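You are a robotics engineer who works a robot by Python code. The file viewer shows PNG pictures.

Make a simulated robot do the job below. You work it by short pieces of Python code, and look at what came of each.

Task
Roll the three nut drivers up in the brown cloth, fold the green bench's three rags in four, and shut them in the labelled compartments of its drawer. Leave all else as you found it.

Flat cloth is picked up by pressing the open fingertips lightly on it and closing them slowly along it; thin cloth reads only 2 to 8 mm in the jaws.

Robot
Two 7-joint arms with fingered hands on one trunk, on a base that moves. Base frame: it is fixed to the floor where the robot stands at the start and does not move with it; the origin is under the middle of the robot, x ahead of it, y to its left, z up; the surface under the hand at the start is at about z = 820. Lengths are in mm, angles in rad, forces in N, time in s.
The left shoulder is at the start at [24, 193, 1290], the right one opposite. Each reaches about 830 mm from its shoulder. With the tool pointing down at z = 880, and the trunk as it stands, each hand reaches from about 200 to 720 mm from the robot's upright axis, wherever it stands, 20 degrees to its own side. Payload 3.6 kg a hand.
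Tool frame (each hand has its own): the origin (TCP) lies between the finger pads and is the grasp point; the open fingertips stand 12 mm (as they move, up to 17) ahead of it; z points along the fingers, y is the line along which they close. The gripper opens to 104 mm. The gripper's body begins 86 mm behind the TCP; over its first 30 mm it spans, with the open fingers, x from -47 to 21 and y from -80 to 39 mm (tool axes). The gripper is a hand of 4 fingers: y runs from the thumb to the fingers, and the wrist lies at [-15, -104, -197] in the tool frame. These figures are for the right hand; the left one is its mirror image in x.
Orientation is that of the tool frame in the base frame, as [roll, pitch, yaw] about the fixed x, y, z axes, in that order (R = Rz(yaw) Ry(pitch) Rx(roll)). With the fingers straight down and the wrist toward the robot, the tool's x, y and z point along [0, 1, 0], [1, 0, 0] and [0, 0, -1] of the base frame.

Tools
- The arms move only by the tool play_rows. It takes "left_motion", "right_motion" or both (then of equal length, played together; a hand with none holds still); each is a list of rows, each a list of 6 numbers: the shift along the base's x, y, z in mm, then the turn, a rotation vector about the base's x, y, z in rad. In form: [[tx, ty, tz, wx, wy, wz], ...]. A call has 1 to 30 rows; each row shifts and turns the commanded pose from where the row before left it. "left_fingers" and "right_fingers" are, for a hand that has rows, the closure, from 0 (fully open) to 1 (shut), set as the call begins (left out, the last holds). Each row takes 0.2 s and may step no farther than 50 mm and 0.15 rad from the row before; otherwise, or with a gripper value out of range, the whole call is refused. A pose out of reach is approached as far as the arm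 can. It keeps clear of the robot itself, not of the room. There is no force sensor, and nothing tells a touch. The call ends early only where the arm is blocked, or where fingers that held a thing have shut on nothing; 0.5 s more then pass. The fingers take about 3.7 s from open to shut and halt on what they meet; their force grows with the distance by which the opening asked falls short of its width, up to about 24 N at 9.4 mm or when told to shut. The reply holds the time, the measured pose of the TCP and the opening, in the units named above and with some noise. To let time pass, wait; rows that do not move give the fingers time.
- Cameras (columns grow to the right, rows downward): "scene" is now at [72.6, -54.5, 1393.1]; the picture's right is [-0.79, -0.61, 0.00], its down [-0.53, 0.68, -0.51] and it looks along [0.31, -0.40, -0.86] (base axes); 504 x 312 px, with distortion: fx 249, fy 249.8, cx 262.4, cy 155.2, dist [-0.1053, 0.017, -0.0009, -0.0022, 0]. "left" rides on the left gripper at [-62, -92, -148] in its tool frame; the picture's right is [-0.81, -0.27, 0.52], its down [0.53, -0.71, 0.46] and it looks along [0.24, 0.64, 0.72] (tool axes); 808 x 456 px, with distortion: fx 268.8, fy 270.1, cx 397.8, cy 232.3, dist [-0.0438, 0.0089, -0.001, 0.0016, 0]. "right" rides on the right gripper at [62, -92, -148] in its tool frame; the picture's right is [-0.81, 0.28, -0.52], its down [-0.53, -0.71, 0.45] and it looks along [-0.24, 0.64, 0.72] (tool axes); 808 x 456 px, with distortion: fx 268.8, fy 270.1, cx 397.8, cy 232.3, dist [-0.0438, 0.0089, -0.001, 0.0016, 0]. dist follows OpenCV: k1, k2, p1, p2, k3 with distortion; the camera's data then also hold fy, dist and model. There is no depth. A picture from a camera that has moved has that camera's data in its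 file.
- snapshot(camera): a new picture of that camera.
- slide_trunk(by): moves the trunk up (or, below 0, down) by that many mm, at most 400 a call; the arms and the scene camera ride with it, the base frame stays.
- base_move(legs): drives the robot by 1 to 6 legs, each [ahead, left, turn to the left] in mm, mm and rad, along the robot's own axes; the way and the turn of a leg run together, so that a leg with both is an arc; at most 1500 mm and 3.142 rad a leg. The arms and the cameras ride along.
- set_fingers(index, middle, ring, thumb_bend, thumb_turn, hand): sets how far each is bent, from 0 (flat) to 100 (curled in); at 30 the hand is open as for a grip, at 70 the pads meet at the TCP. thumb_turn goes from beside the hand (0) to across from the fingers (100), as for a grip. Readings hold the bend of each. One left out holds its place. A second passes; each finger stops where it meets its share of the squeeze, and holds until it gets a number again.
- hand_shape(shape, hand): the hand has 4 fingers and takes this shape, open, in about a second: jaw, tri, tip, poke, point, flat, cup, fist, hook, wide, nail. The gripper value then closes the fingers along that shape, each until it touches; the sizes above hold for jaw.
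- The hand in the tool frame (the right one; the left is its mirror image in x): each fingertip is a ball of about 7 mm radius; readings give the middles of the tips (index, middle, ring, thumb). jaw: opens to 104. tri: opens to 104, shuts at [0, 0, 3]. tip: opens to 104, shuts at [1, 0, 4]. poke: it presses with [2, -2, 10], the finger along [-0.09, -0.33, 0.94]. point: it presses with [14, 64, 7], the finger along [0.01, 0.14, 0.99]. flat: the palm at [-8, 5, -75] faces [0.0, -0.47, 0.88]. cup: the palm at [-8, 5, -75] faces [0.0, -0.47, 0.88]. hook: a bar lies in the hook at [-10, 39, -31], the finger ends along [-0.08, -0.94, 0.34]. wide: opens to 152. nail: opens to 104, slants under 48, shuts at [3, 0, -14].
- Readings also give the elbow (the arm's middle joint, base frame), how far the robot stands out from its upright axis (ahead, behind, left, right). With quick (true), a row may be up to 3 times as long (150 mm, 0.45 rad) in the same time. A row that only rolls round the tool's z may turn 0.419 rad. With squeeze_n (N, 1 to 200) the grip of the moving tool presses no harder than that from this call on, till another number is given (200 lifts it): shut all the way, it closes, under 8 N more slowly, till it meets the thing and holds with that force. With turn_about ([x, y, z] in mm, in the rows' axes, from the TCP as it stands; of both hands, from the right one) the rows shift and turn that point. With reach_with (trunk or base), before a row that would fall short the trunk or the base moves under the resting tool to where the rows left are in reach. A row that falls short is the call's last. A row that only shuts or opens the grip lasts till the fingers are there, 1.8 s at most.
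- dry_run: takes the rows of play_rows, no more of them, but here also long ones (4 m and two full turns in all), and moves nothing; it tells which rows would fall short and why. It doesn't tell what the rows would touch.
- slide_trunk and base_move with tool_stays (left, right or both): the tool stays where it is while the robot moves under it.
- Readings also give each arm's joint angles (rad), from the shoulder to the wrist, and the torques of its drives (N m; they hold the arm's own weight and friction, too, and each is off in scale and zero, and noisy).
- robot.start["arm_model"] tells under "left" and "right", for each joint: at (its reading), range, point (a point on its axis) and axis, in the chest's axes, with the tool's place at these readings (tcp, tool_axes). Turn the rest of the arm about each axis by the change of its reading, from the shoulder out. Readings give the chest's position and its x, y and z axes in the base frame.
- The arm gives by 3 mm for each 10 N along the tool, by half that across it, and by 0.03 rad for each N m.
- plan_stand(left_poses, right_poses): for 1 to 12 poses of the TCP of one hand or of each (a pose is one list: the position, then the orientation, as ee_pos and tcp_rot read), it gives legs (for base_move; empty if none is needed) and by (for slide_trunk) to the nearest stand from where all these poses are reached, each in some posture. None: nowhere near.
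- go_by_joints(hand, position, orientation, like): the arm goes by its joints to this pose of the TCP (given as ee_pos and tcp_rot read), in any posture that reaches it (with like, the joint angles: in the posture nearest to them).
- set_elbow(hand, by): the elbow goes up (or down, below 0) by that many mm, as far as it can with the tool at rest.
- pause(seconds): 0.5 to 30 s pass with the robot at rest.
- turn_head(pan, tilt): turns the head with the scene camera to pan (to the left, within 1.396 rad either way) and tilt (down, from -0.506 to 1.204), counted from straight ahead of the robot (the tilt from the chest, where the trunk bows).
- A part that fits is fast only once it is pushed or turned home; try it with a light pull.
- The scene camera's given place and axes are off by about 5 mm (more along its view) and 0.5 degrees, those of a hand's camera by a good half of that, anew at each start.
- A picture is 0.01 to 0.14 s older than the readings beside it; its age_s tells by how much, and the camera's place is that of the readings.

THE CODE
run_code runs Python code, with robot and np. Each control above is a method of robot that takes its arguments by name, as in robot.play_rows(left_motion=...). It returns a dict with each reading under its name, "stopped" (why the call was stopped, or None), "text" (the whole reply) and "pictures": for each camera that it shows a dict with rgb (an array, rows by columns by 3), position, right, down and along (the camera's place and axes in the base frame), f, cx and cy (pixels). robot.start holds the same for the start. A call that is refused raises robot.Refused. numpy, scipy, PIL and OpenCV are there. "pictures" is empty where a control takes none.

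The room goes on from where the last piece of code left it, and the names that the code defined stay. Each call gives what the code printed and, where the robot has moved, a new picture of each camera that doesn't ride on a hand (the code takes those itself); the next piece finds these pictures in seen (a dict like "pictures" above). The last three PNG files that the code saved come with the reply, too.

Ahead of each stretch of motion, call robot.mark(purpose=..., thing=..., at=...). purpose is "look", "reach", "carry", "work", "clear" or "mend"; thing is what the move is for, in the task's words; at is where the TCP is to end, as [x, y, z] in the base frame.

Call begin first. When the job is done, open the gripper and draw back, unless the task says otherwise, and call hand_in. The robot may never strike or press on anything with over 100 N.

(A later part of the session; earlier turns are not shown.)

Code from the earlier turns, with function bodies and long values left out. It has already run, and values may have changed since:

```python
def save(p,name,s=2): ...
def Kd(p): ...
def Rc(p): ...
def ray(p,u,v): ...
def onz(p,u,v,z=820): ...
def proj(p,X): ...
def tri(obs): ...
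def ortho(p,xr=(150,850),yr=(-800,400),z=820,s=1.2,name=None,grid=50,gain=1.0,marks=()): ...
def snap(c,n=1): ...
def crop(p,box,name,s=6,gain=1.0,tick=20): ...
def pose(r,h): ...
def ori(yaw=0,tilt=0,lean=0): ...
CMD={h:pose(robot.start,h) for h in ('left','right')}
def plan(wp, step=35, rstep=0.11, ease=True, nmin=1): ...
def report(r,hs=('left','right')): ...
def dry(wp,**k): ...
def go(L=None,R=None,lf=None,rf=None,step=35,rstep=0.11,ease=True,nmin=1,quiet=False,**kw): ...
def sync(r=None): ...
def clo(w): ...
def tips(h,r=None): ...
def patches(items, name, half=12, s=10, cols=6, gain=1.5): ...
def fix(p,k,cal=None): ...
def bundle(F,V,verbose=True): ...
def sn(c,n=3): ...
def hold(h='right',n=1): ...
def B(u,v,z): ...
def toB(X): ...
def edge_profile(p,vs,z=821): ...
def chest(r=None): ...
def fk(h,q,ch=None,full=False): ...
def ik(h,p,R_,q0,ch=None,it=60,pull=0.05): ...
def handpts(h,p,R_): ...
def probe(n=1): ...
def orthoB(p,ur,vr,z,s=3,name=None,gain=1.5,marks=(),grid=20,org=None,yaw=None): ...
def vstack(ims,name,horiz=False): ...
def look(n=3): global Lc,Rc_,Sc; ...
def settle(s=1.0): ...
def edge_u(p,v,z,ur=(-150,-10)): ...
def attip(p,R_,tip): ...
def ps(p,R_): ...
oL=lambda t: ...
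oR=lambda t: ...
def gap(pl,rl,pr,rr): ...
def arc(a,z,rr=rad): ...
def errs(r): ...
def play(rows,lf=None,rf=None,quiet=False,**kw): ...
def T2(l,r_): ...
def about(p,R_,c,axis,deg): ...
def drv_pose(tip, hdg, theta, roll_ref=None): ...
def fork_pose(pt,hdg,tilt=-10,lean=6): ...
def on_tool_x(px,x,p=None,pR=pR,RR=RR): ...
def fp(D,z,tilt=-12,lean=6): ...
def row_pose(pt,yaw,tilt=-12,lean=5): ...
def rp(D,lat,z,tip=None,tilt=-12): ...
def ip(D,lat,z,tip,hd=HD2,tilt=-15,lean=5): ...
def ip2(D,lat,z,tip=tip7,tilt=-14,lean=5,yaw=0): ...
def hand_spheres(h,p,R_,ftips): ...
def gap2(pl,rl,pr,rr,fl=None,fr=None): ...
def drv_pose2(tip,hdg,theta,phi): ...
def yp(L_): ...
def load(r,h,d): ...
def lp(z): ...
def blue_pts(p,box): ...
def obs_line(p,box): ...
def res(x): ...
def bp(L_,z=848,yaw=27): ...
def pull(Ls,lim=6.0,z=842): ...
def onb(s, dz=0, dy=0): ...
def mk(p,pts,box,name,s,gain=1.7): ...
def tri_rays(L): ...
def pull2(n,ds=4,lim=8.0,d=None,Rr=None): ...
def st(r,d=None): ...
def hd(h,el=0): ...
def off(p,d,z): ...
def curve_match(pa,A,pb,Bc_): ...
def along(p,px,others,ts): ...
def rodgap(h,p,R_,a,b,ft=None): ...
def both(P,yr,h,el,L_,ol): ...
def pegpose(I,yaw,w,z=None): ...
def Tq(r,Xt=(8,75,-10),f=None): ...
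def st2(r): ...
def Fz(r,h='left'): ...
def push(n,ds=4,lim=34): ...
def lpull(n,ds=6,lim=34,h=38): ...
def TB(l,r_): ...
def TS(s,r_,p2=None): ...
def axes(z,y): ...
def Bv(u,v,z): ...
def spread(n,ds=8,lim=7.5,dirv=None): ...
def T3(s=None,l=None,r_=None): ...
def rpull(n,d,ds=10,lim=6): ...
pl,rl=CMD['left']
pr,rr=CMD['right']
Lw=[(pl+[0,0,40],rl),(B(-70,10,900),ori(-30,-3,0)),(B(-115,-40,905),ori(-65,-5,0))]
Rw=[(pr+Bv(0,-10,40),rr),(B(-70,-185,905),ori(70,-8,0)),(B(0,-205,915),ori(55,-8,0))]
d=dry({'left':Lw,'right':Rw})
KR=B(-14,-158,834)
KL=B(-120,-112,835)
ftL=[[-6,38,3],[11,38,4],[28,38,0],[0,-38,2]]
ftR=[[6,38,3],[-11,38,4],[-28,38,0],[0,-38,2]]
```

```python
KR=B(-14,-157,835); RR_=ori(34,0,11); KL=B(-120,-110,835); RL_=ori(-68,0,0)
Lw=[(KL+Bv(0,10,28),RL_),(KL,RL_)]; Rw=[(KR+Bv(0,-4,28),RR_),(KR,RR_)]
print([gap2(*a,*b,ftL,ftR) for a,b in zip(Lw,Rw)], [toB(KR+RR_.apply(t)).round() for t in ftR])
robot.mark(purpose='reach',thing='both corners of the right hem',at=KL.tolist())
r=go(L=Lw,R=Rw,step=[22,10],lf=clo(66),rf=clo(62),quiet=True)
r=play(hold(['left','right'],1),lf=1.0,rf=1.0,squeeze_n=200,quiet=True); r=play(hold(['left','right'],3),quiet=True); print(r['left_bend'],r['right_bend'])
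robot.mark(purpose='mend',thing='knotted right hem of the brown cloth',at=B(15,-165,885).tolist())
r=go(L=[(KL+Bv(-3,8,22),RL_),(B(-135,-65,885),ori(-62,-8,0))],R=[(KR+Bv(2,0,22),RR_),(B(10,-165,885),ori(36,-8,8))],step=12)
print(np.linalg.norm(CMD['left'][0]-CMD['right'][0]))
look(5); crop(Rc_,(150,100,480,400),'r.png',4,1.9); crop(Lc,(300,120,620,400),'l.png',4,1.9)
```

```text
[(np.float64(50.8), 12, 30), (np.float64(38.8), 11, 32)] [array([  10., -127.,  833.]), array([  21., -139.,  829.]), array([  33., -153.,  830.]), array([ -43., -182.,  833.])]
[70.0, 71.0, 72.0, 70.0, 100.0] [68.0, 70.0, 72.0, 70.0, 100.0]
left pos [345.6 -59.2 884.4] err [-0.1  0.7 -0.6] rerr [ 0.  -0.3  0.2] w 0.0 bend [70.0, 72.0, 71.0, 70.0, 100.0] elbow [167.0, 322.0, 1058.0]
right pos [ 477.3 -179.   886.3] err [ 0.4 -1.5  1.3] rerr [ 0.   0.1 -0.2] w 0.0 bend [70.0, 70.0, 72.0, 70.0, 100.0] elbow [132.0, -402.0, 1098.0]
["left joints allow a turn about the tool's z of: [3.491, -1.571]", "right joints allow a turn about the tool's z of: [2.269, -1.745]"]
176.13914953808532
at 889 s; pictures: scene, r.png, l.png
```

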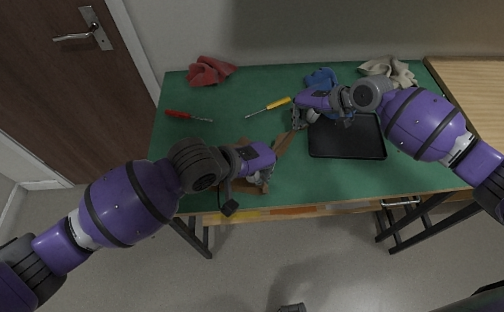

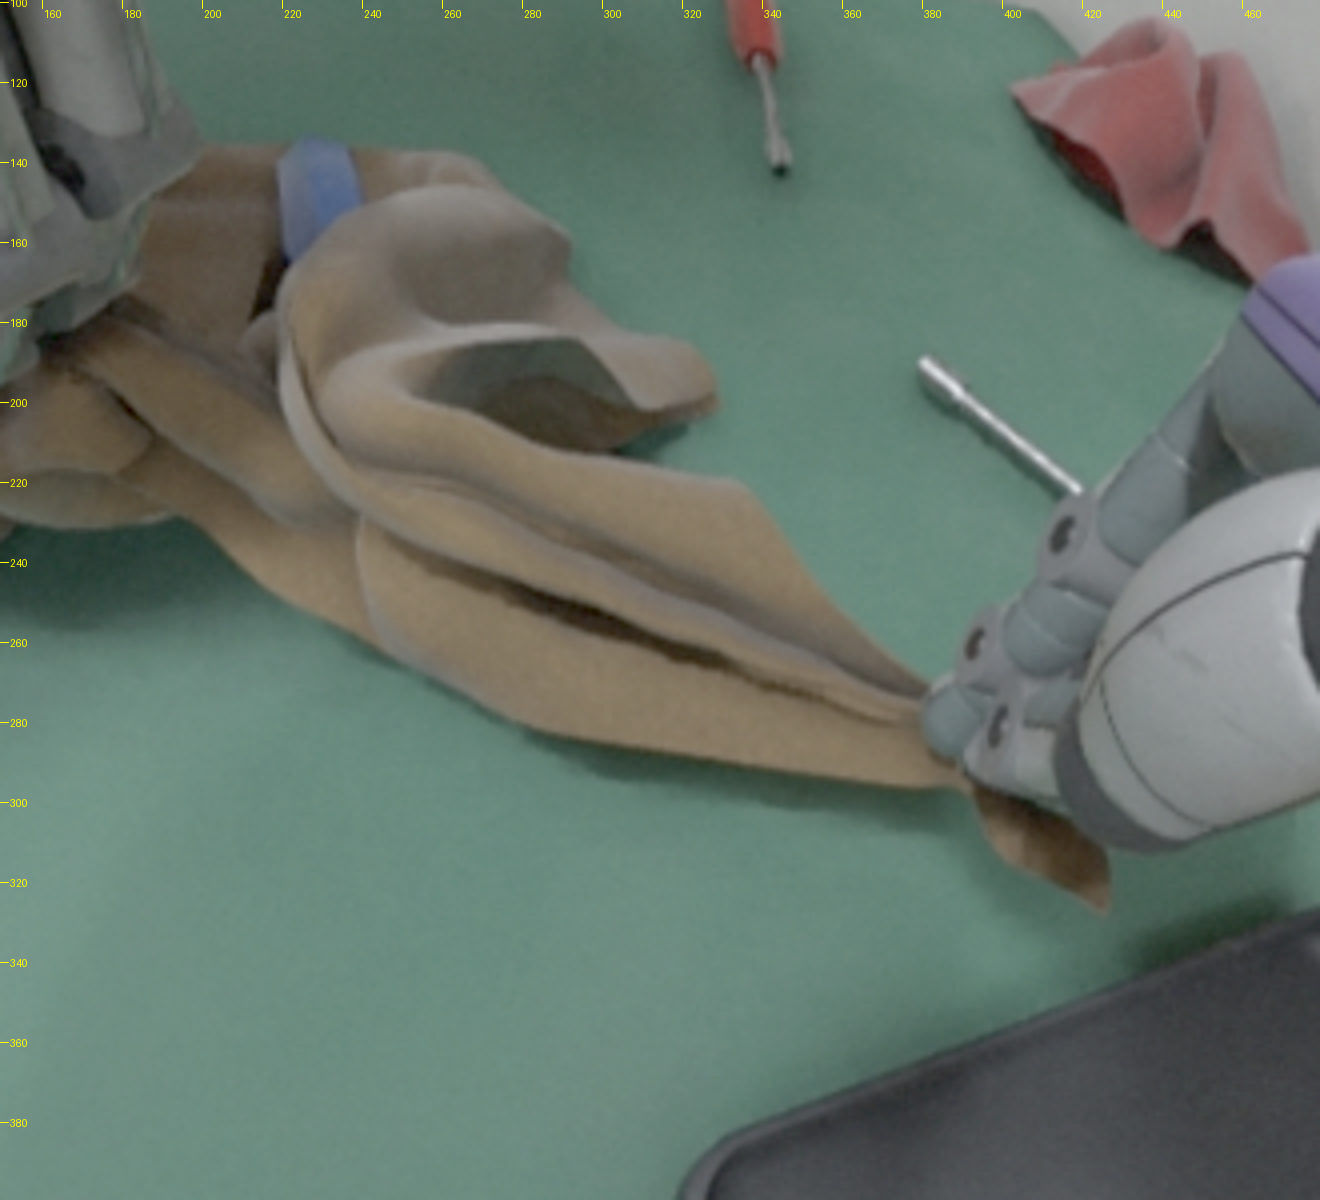

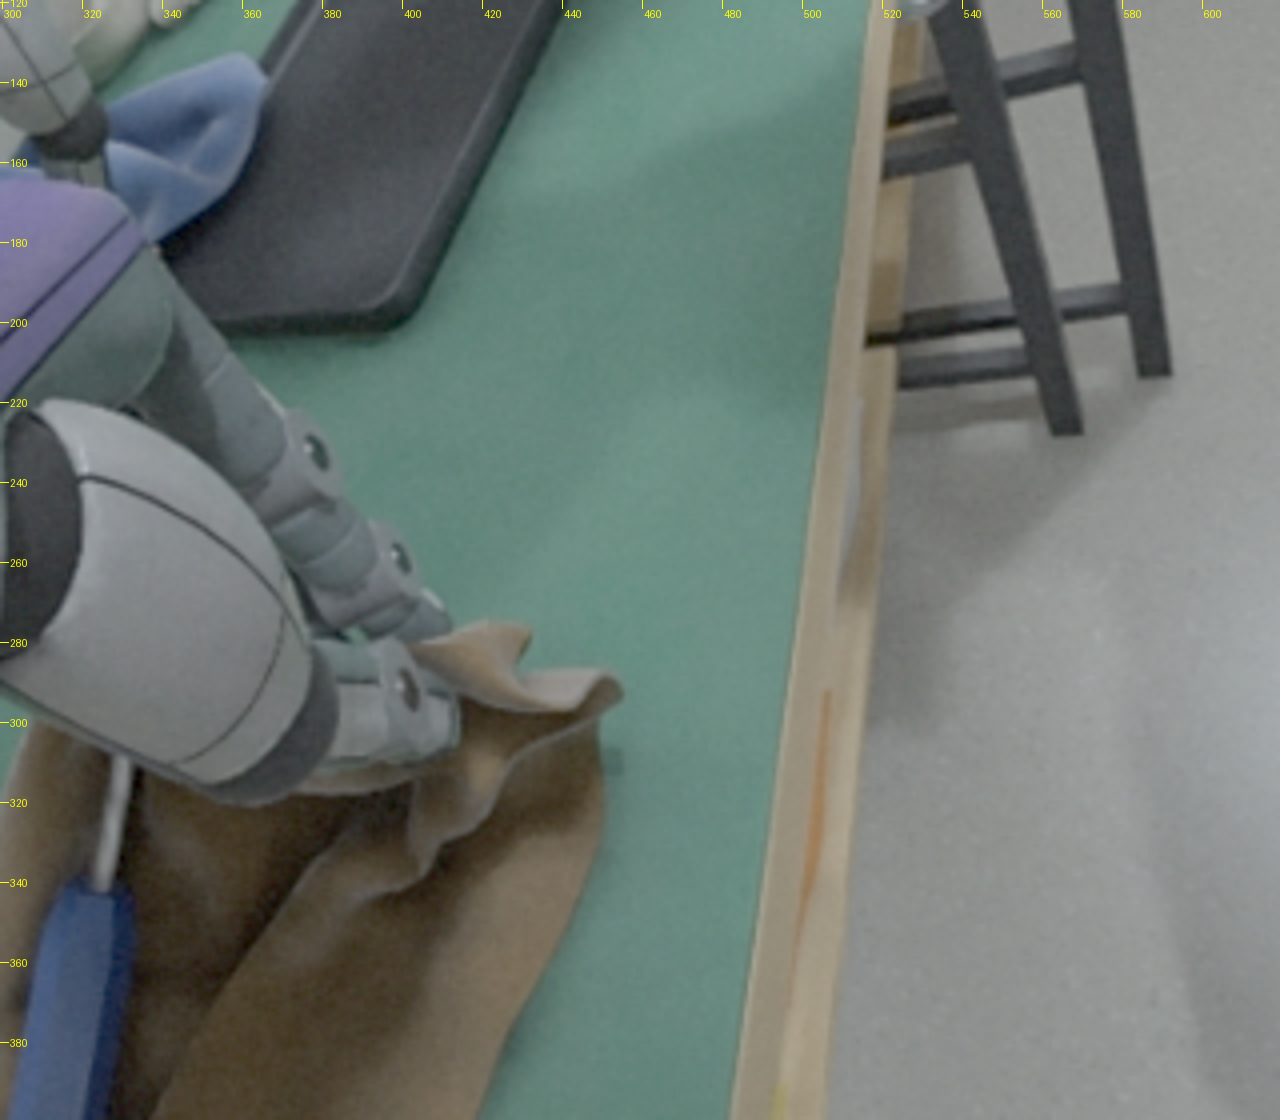

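```python
r=spread(6,12,8)
look(5); crop(Rc_,(130,80,480,380),'r.png',4,1.9); crop(Sc,(190,80,330,215),'s.png',8,1.8); crop(Lc,(200,120,560,456),'l.png',3,1.9)
```

```text
D 189.1 err -1.0 [70.0, 72.0, 71.0, 70.0] [70.0, 70.0, 72.0, 70.0] None
D 201.0 err -0.9 [70.0, 72.0, 71.0, 70.0] [70.0, 70.0, 72.0, 70.0] None
D 210.1 err 2.1 [70.0, 72.0, 71.0, 70.0] [70.0, 70.0, 72.0, 70.0] None
D 221.6 err 2.6 [70.0, 72.0, 70.0, 70.0] [71.0, 70.0, 72.0, 70.0] None
D 231.2 err 4.9 [70.0, 71.0, 68.0, 70.0] [71.0, 70.0, 72.0, 70.0] None
D 251.7 err -3.6 [70.0, 72.0, 73.0, 70.0] [71.0, 70.0, 72.0, 70.0] None
at 894 s; pictures: scene, r.png, s.png, l.png
```

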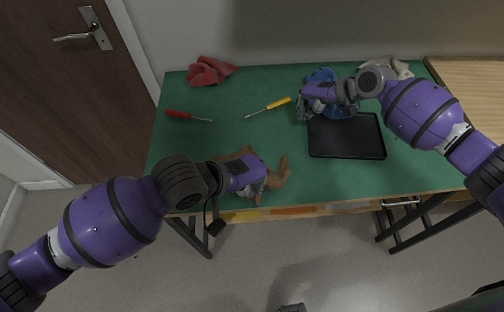

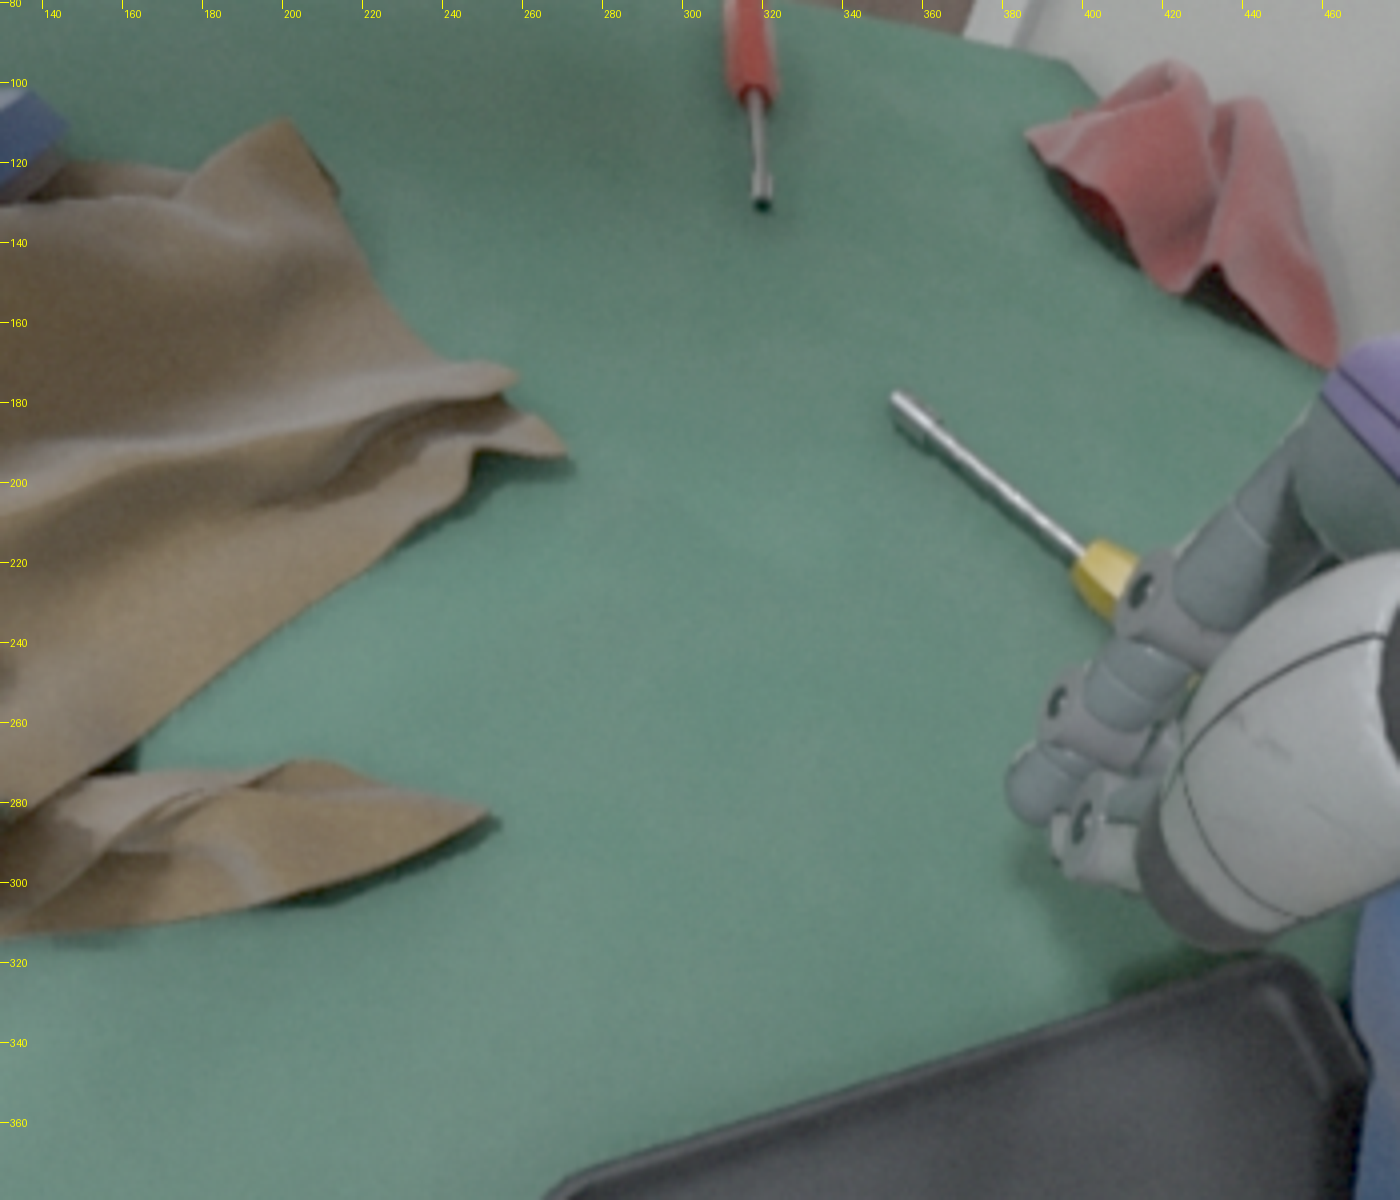

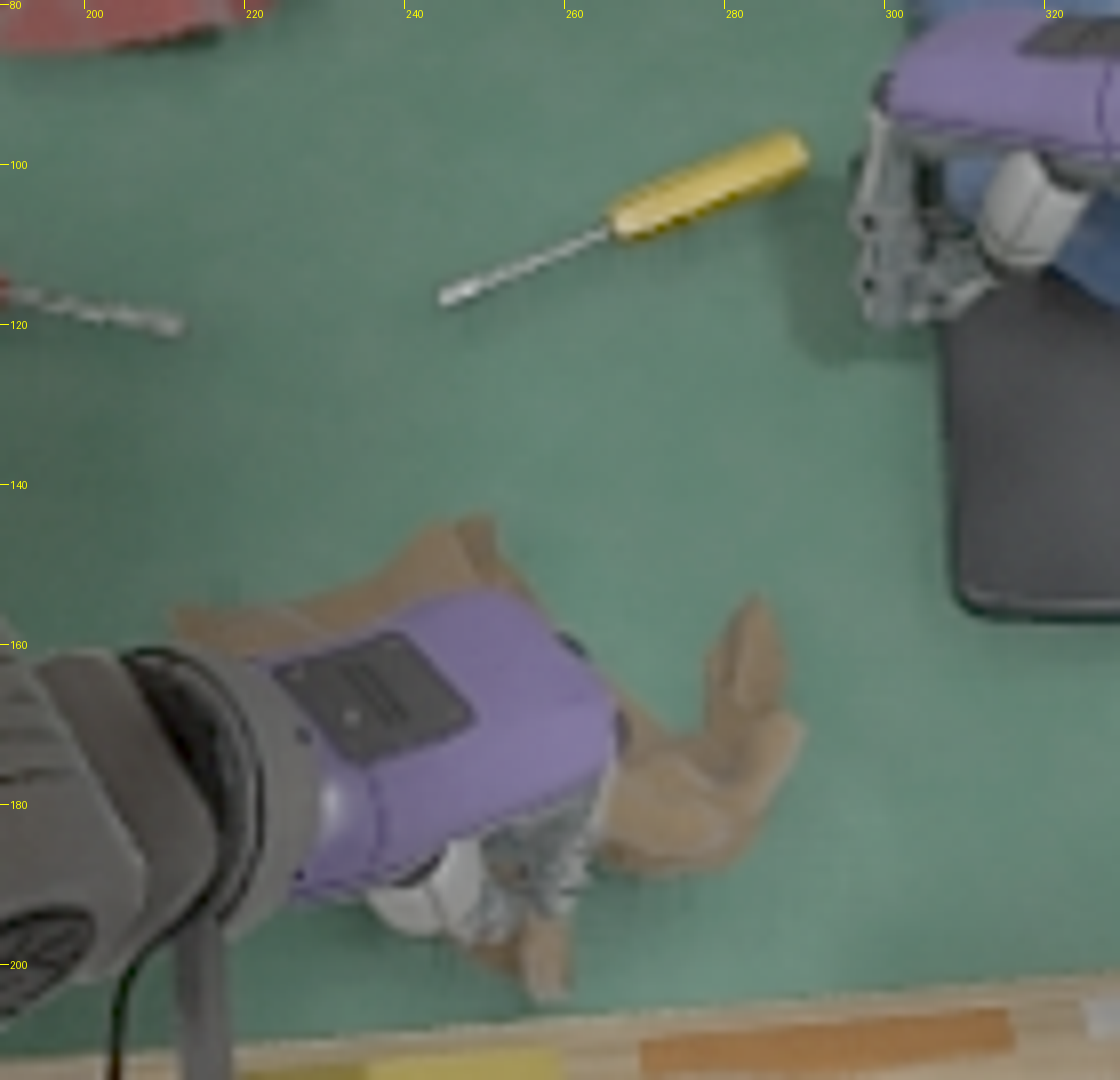

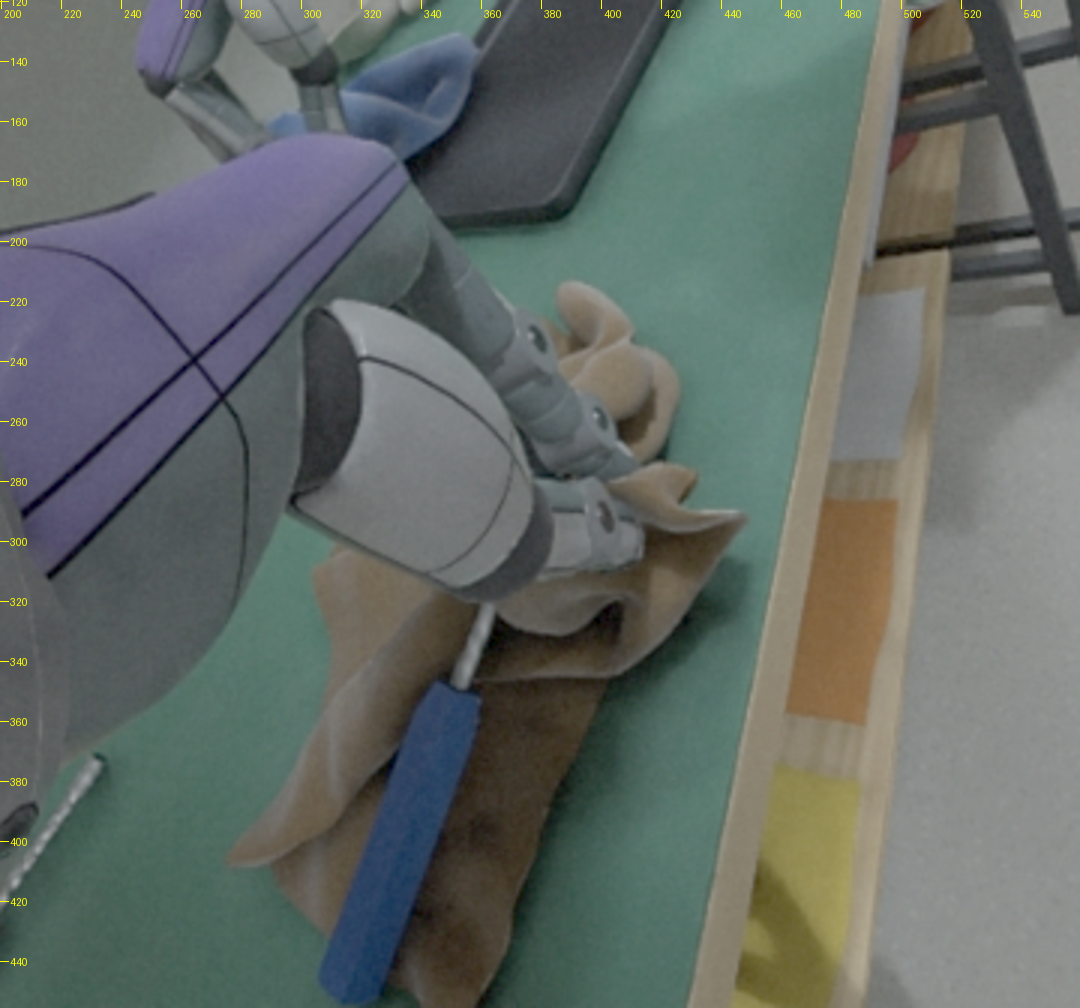

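```python
look(5); save(Rc_,'r.png',2); orthoB(Lc,(-220,120),(-200,200),826,3,'s.png',1.9); save(Lc,'l.png',2); print(toB(CMD['left'][0]),toB(CMD['right'][0]))
```

```text
[-164.63566029  -44.56161359  885.        ] [  39.63566029 -185.43838641  885.        ]
at 894 s; pictures: r.png, s.png, l.png
```

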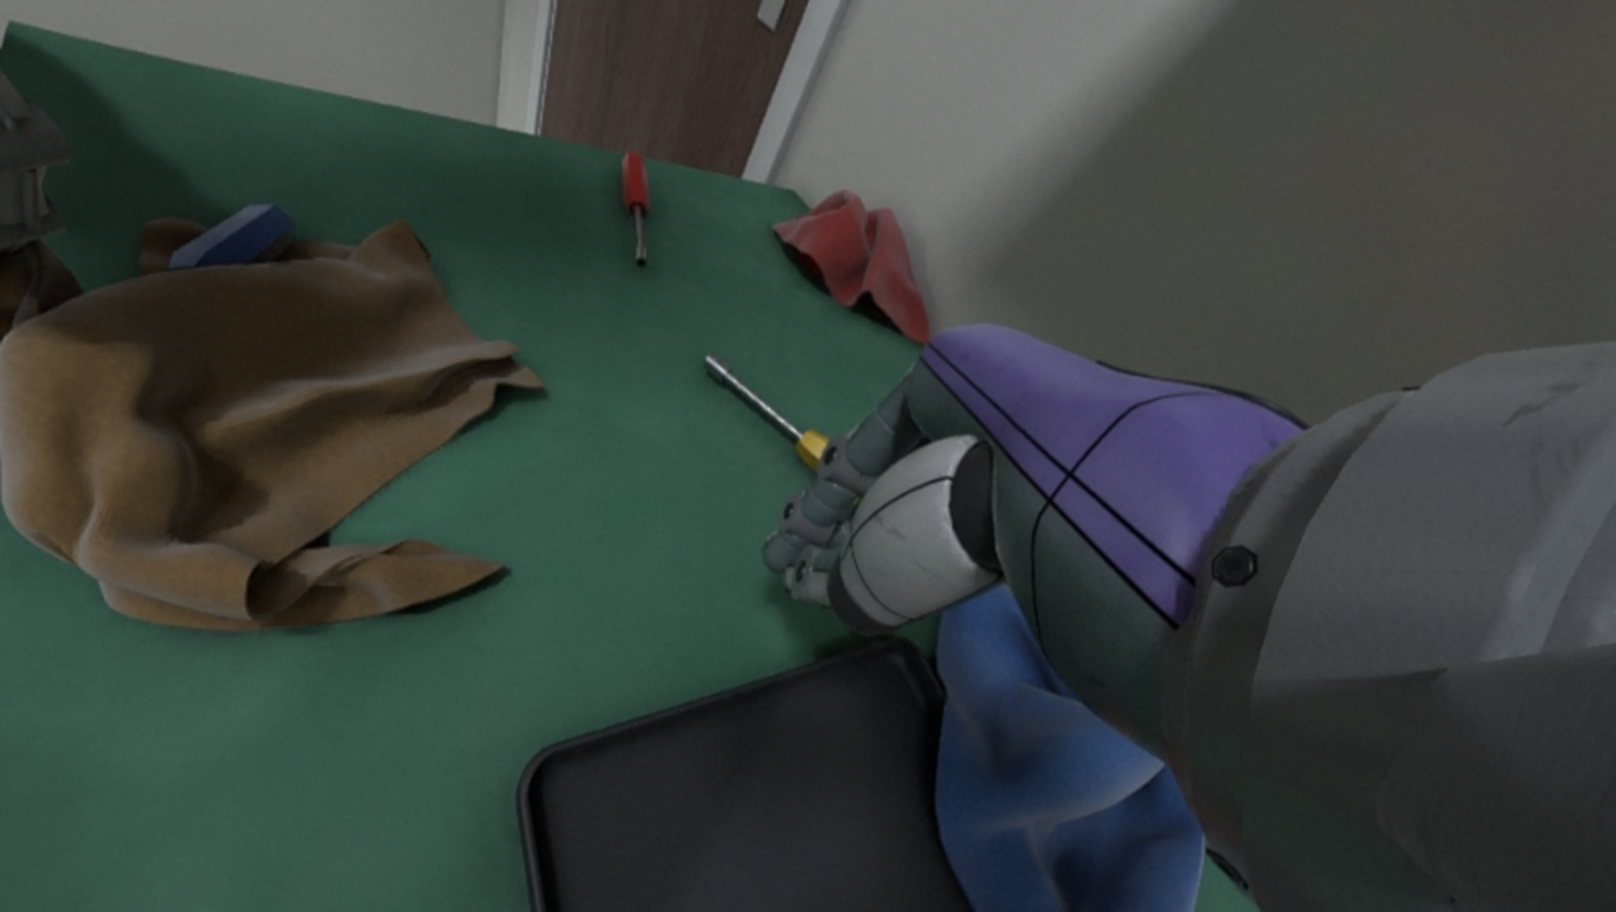

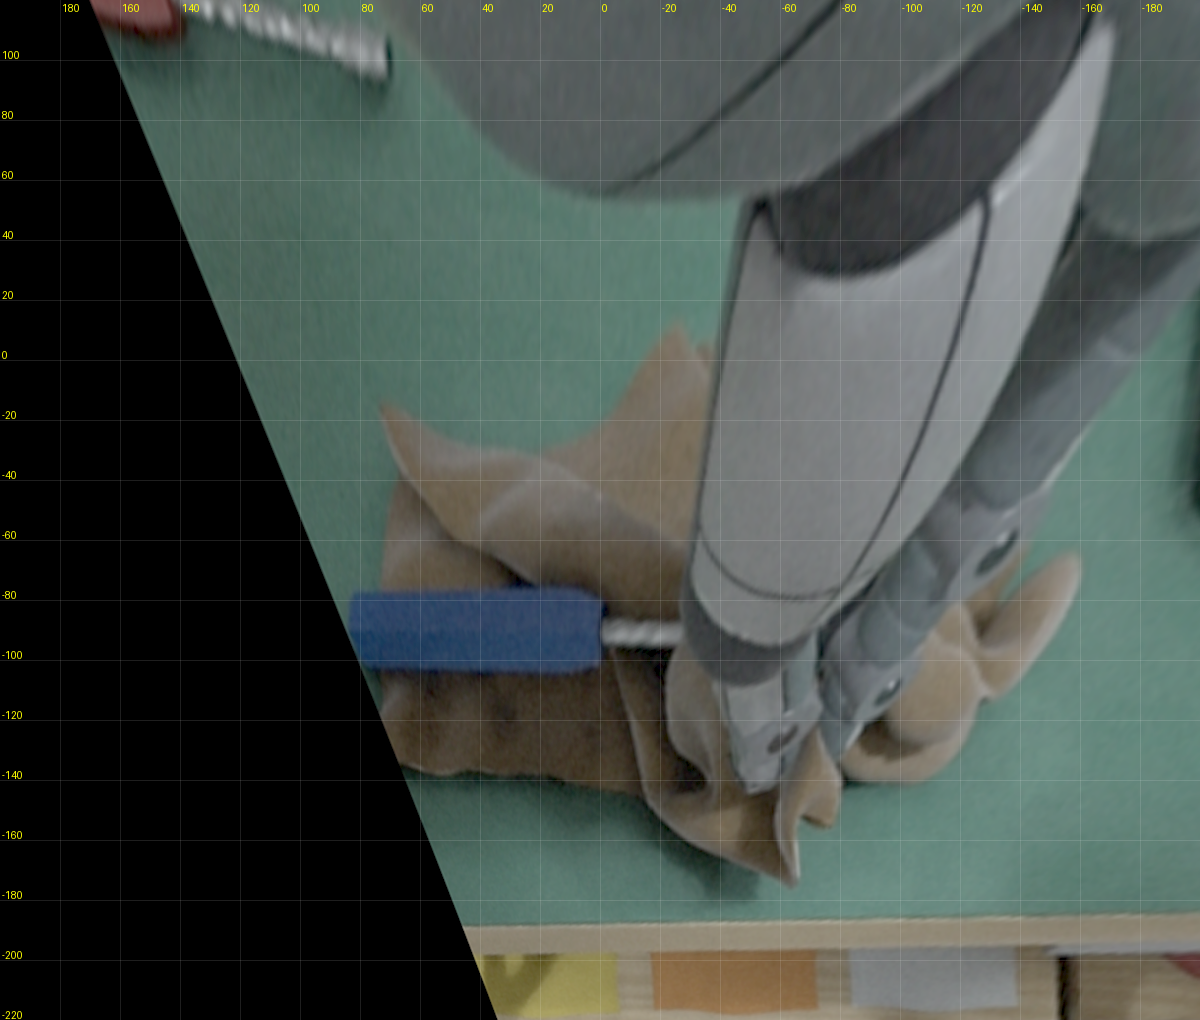

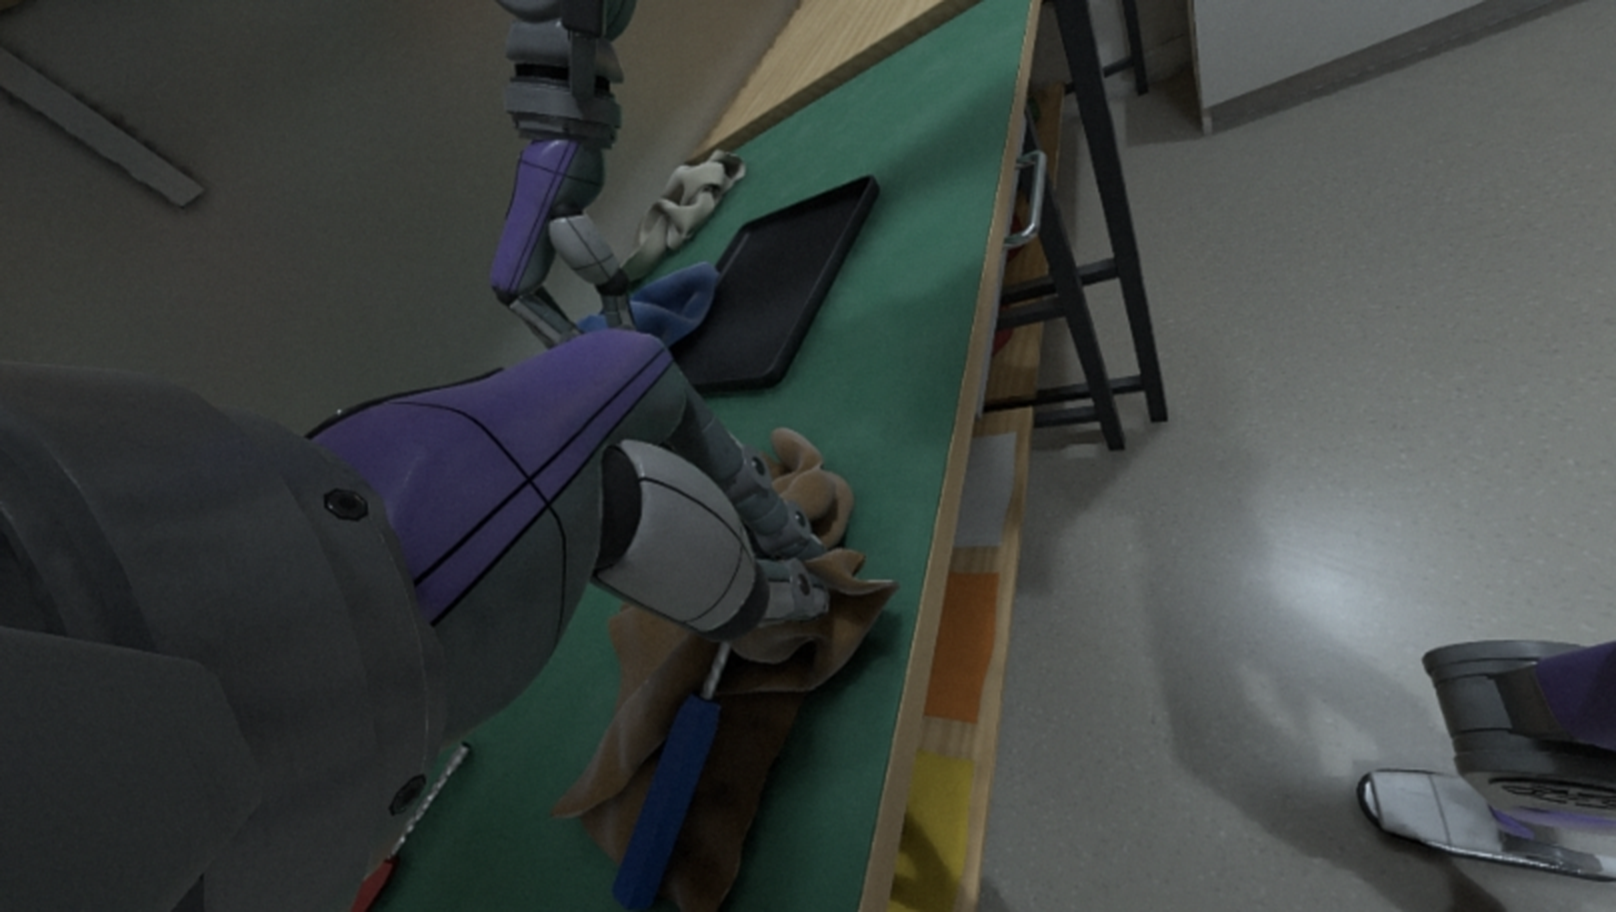

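```python
pl,rl=CMD['left']; pr,rr=CMD['right']
robot.mark(purpose='mend',thing='brown cloth',at=B(-165,-75,850).tolist())
r=go(L=[(B(-168,-80,852),ori(-66,-4,0))],step=12,quiet=True)
pl,rl=CMD['left']
r=go(L=[(pl+[0,0,6],rl)],step=1.5,lf=clo(62),quiet=True,ease=False)
robot.mark(purpose='reach',thing='far corners of the brown cloth',at=B(-15,-25,835).tolist())
Lw=[(pl+Bv(0,8,48),rl),(B(-100,0,920),ori(-75,-5,0)),(B(-25,20,905),ori(-85,-5,0))]
Rw=[(pr+Bv(-10,0,8),rr),(B(-10,-190,900),ori(50,-8,4)),(B(-65,-185,900),ori(68,-8,0))]
print([gap2(*a,*b) for a,b in zip(Lw,Rw)])
r=go(L=Lw,R=Rw,rf=clo(56),step=28,rstep=0.12)
look(5); crop(Rc_,(150,80,520,420),'r.png',3,1.9); orthoB(Lc,(-200,80),(-200,120),828,3.5,'s.png',1.9); orthoB(Rc_,(-200,80),(-200,120),828,3.5,'l.png',1.9)
```

```text
[(np.float64(132.5), 15, 28), (np.float64(135.1), 6, 2), (np.float64(132.0), 1, 12)]
left pos [464.7  10.8 905. ] err [-0.9  0.4  0. ] rerr [-0.  -0.1  0.2] w 63.0 bend [46.0, 46.0, 46.0, 46.0, 99.0] elbow [240.0, 308.0, 1121.0]
right pos [ 400.4 -190.1  901.2] err [ 0.5 -2.3  1.2] rerr [-0.2 -0.1  0.1] w 56.8 bend [48.0, 48.0, 49.0, 47.0, 100.0] elbow [104.0, -435.0, 1120.0]
["left joints allow a turn about the tool's z of: [1.047, -2.967]", "right joints allow a turn about the tool's z of: [3.142, -2.618]"]
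at 900 s; pictures: scene, r.png, s.png, l.png
```

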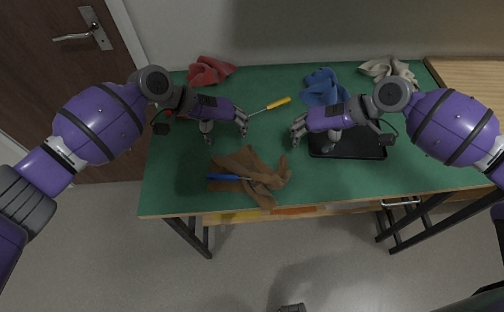

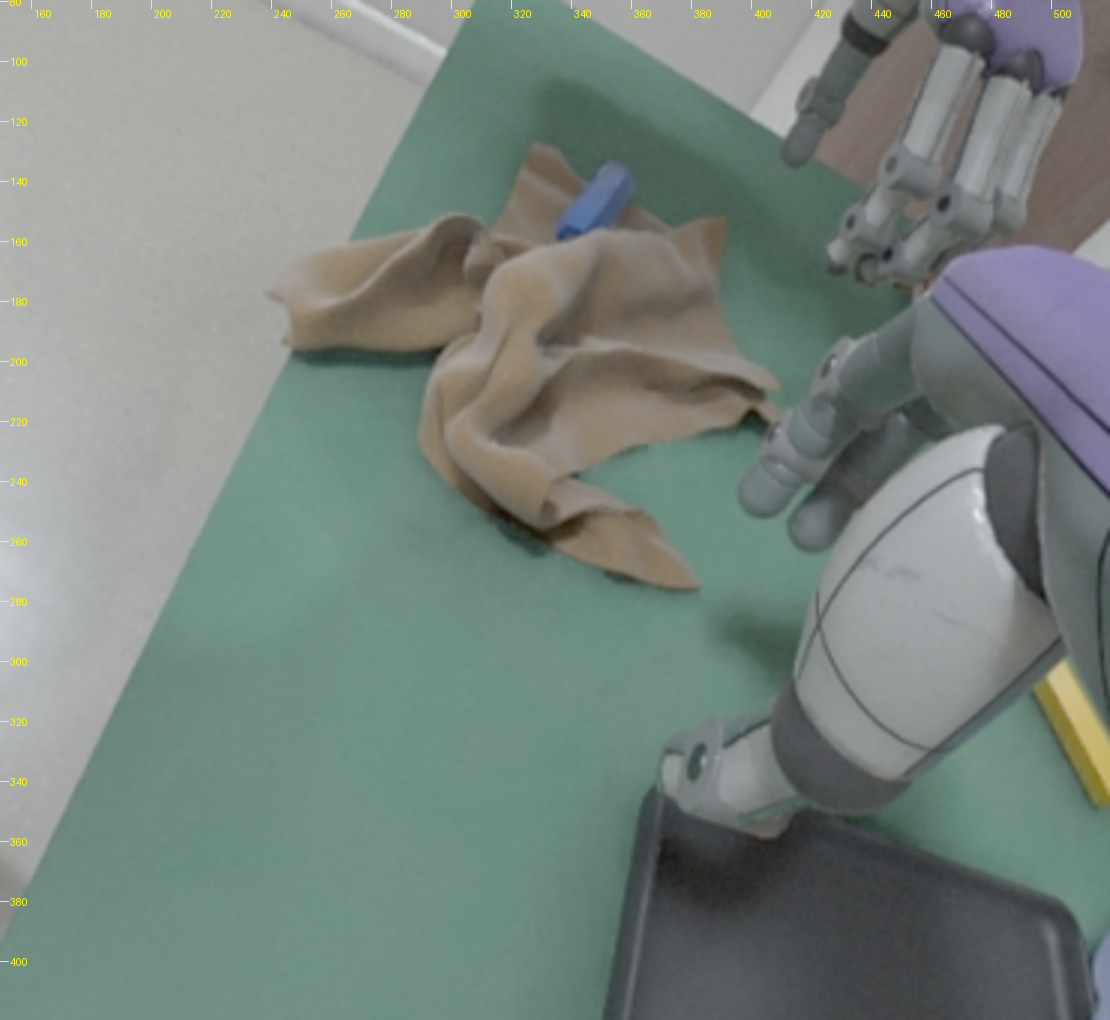

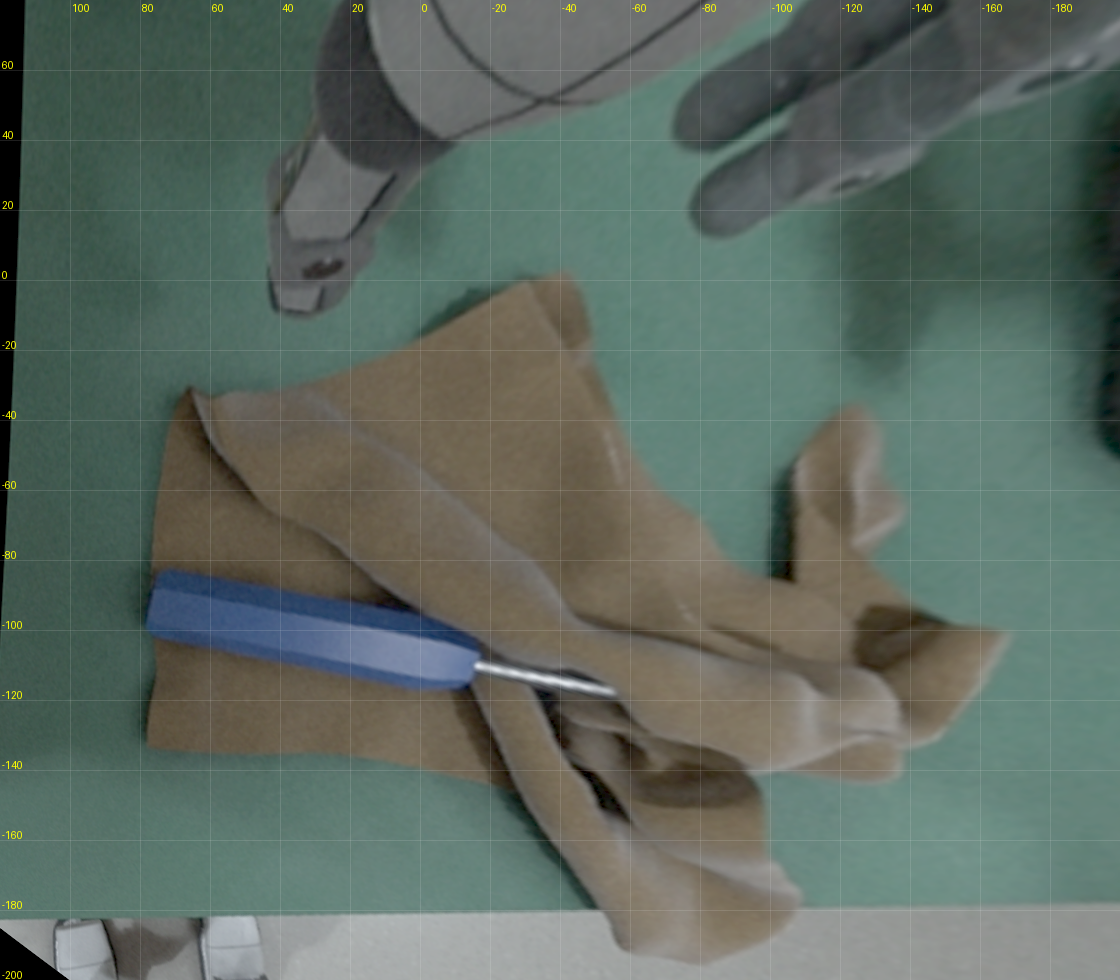

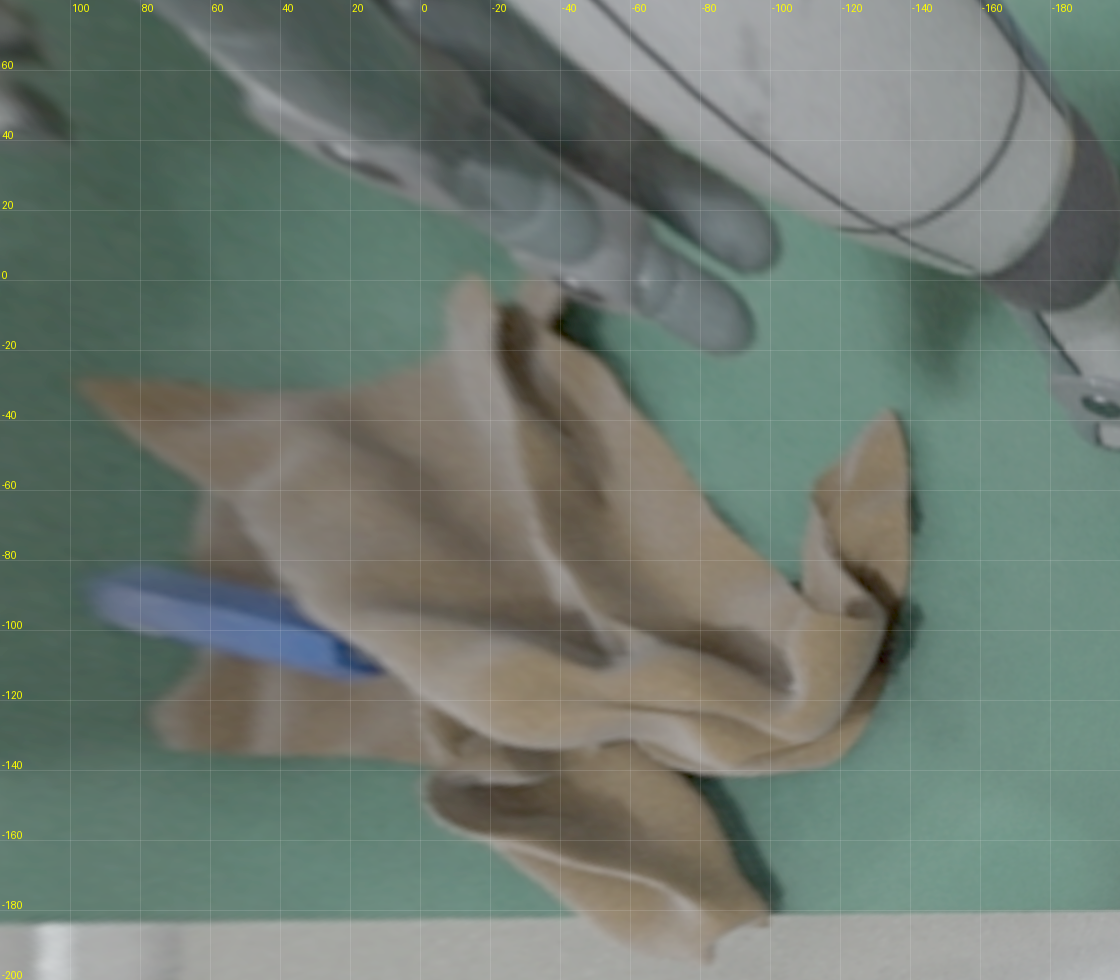

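```python
KL=B(-26,-28,834); RL_=ori(-92,0,0)
print(gap2(KL,RL_,*CMD['right']))
r=go(L=[(KL+Bv(0,4,26),RL_),(KL,RL_)],step=[25,10],lf=clo(60),quiet=True)
r=play(hold('left',1),lf=1.0,squeeze_n=200,quiet=True); r=play(hold('left',3),quiet=True); print(r['left_bend'])
robot.mark(purpose='work',thing='brown cloth',at=B(10,60,860).tolist())
r=go(L=[(KL+Bv(4,10,20),RL_),(B(10,55,860),ori(-68,-6,0))],step=14)
look(5); crop(Rc_,(150,80,520,420),'r.png',3,1.9); orthoB(Lc,(-200,80),(-200,120),828,3.5,'s.png',1.9); orthoB(Rc_,(-200,80),(-200,120),828,3.5,'l.png',1.9)
```

```text
(np.float64(71.3), 15, 6)
[68.0, 71.0, 72.0, 70.0, 100.0]
left pos [504.   41.5 859.3] err [-0.8  0.8 -0.7] rerr [ 0.3 -0.2  0.2] w 0.0 bend [68.0, 71.0, 72.0, 70.0, 100.0] elbow [228.0, 308.0, 1105.9]
["left joints allow a turn about the tool's z of: [0.698, -2.967]"]
at 908 s; pictures: scene, r.png, s.png, l.png
```

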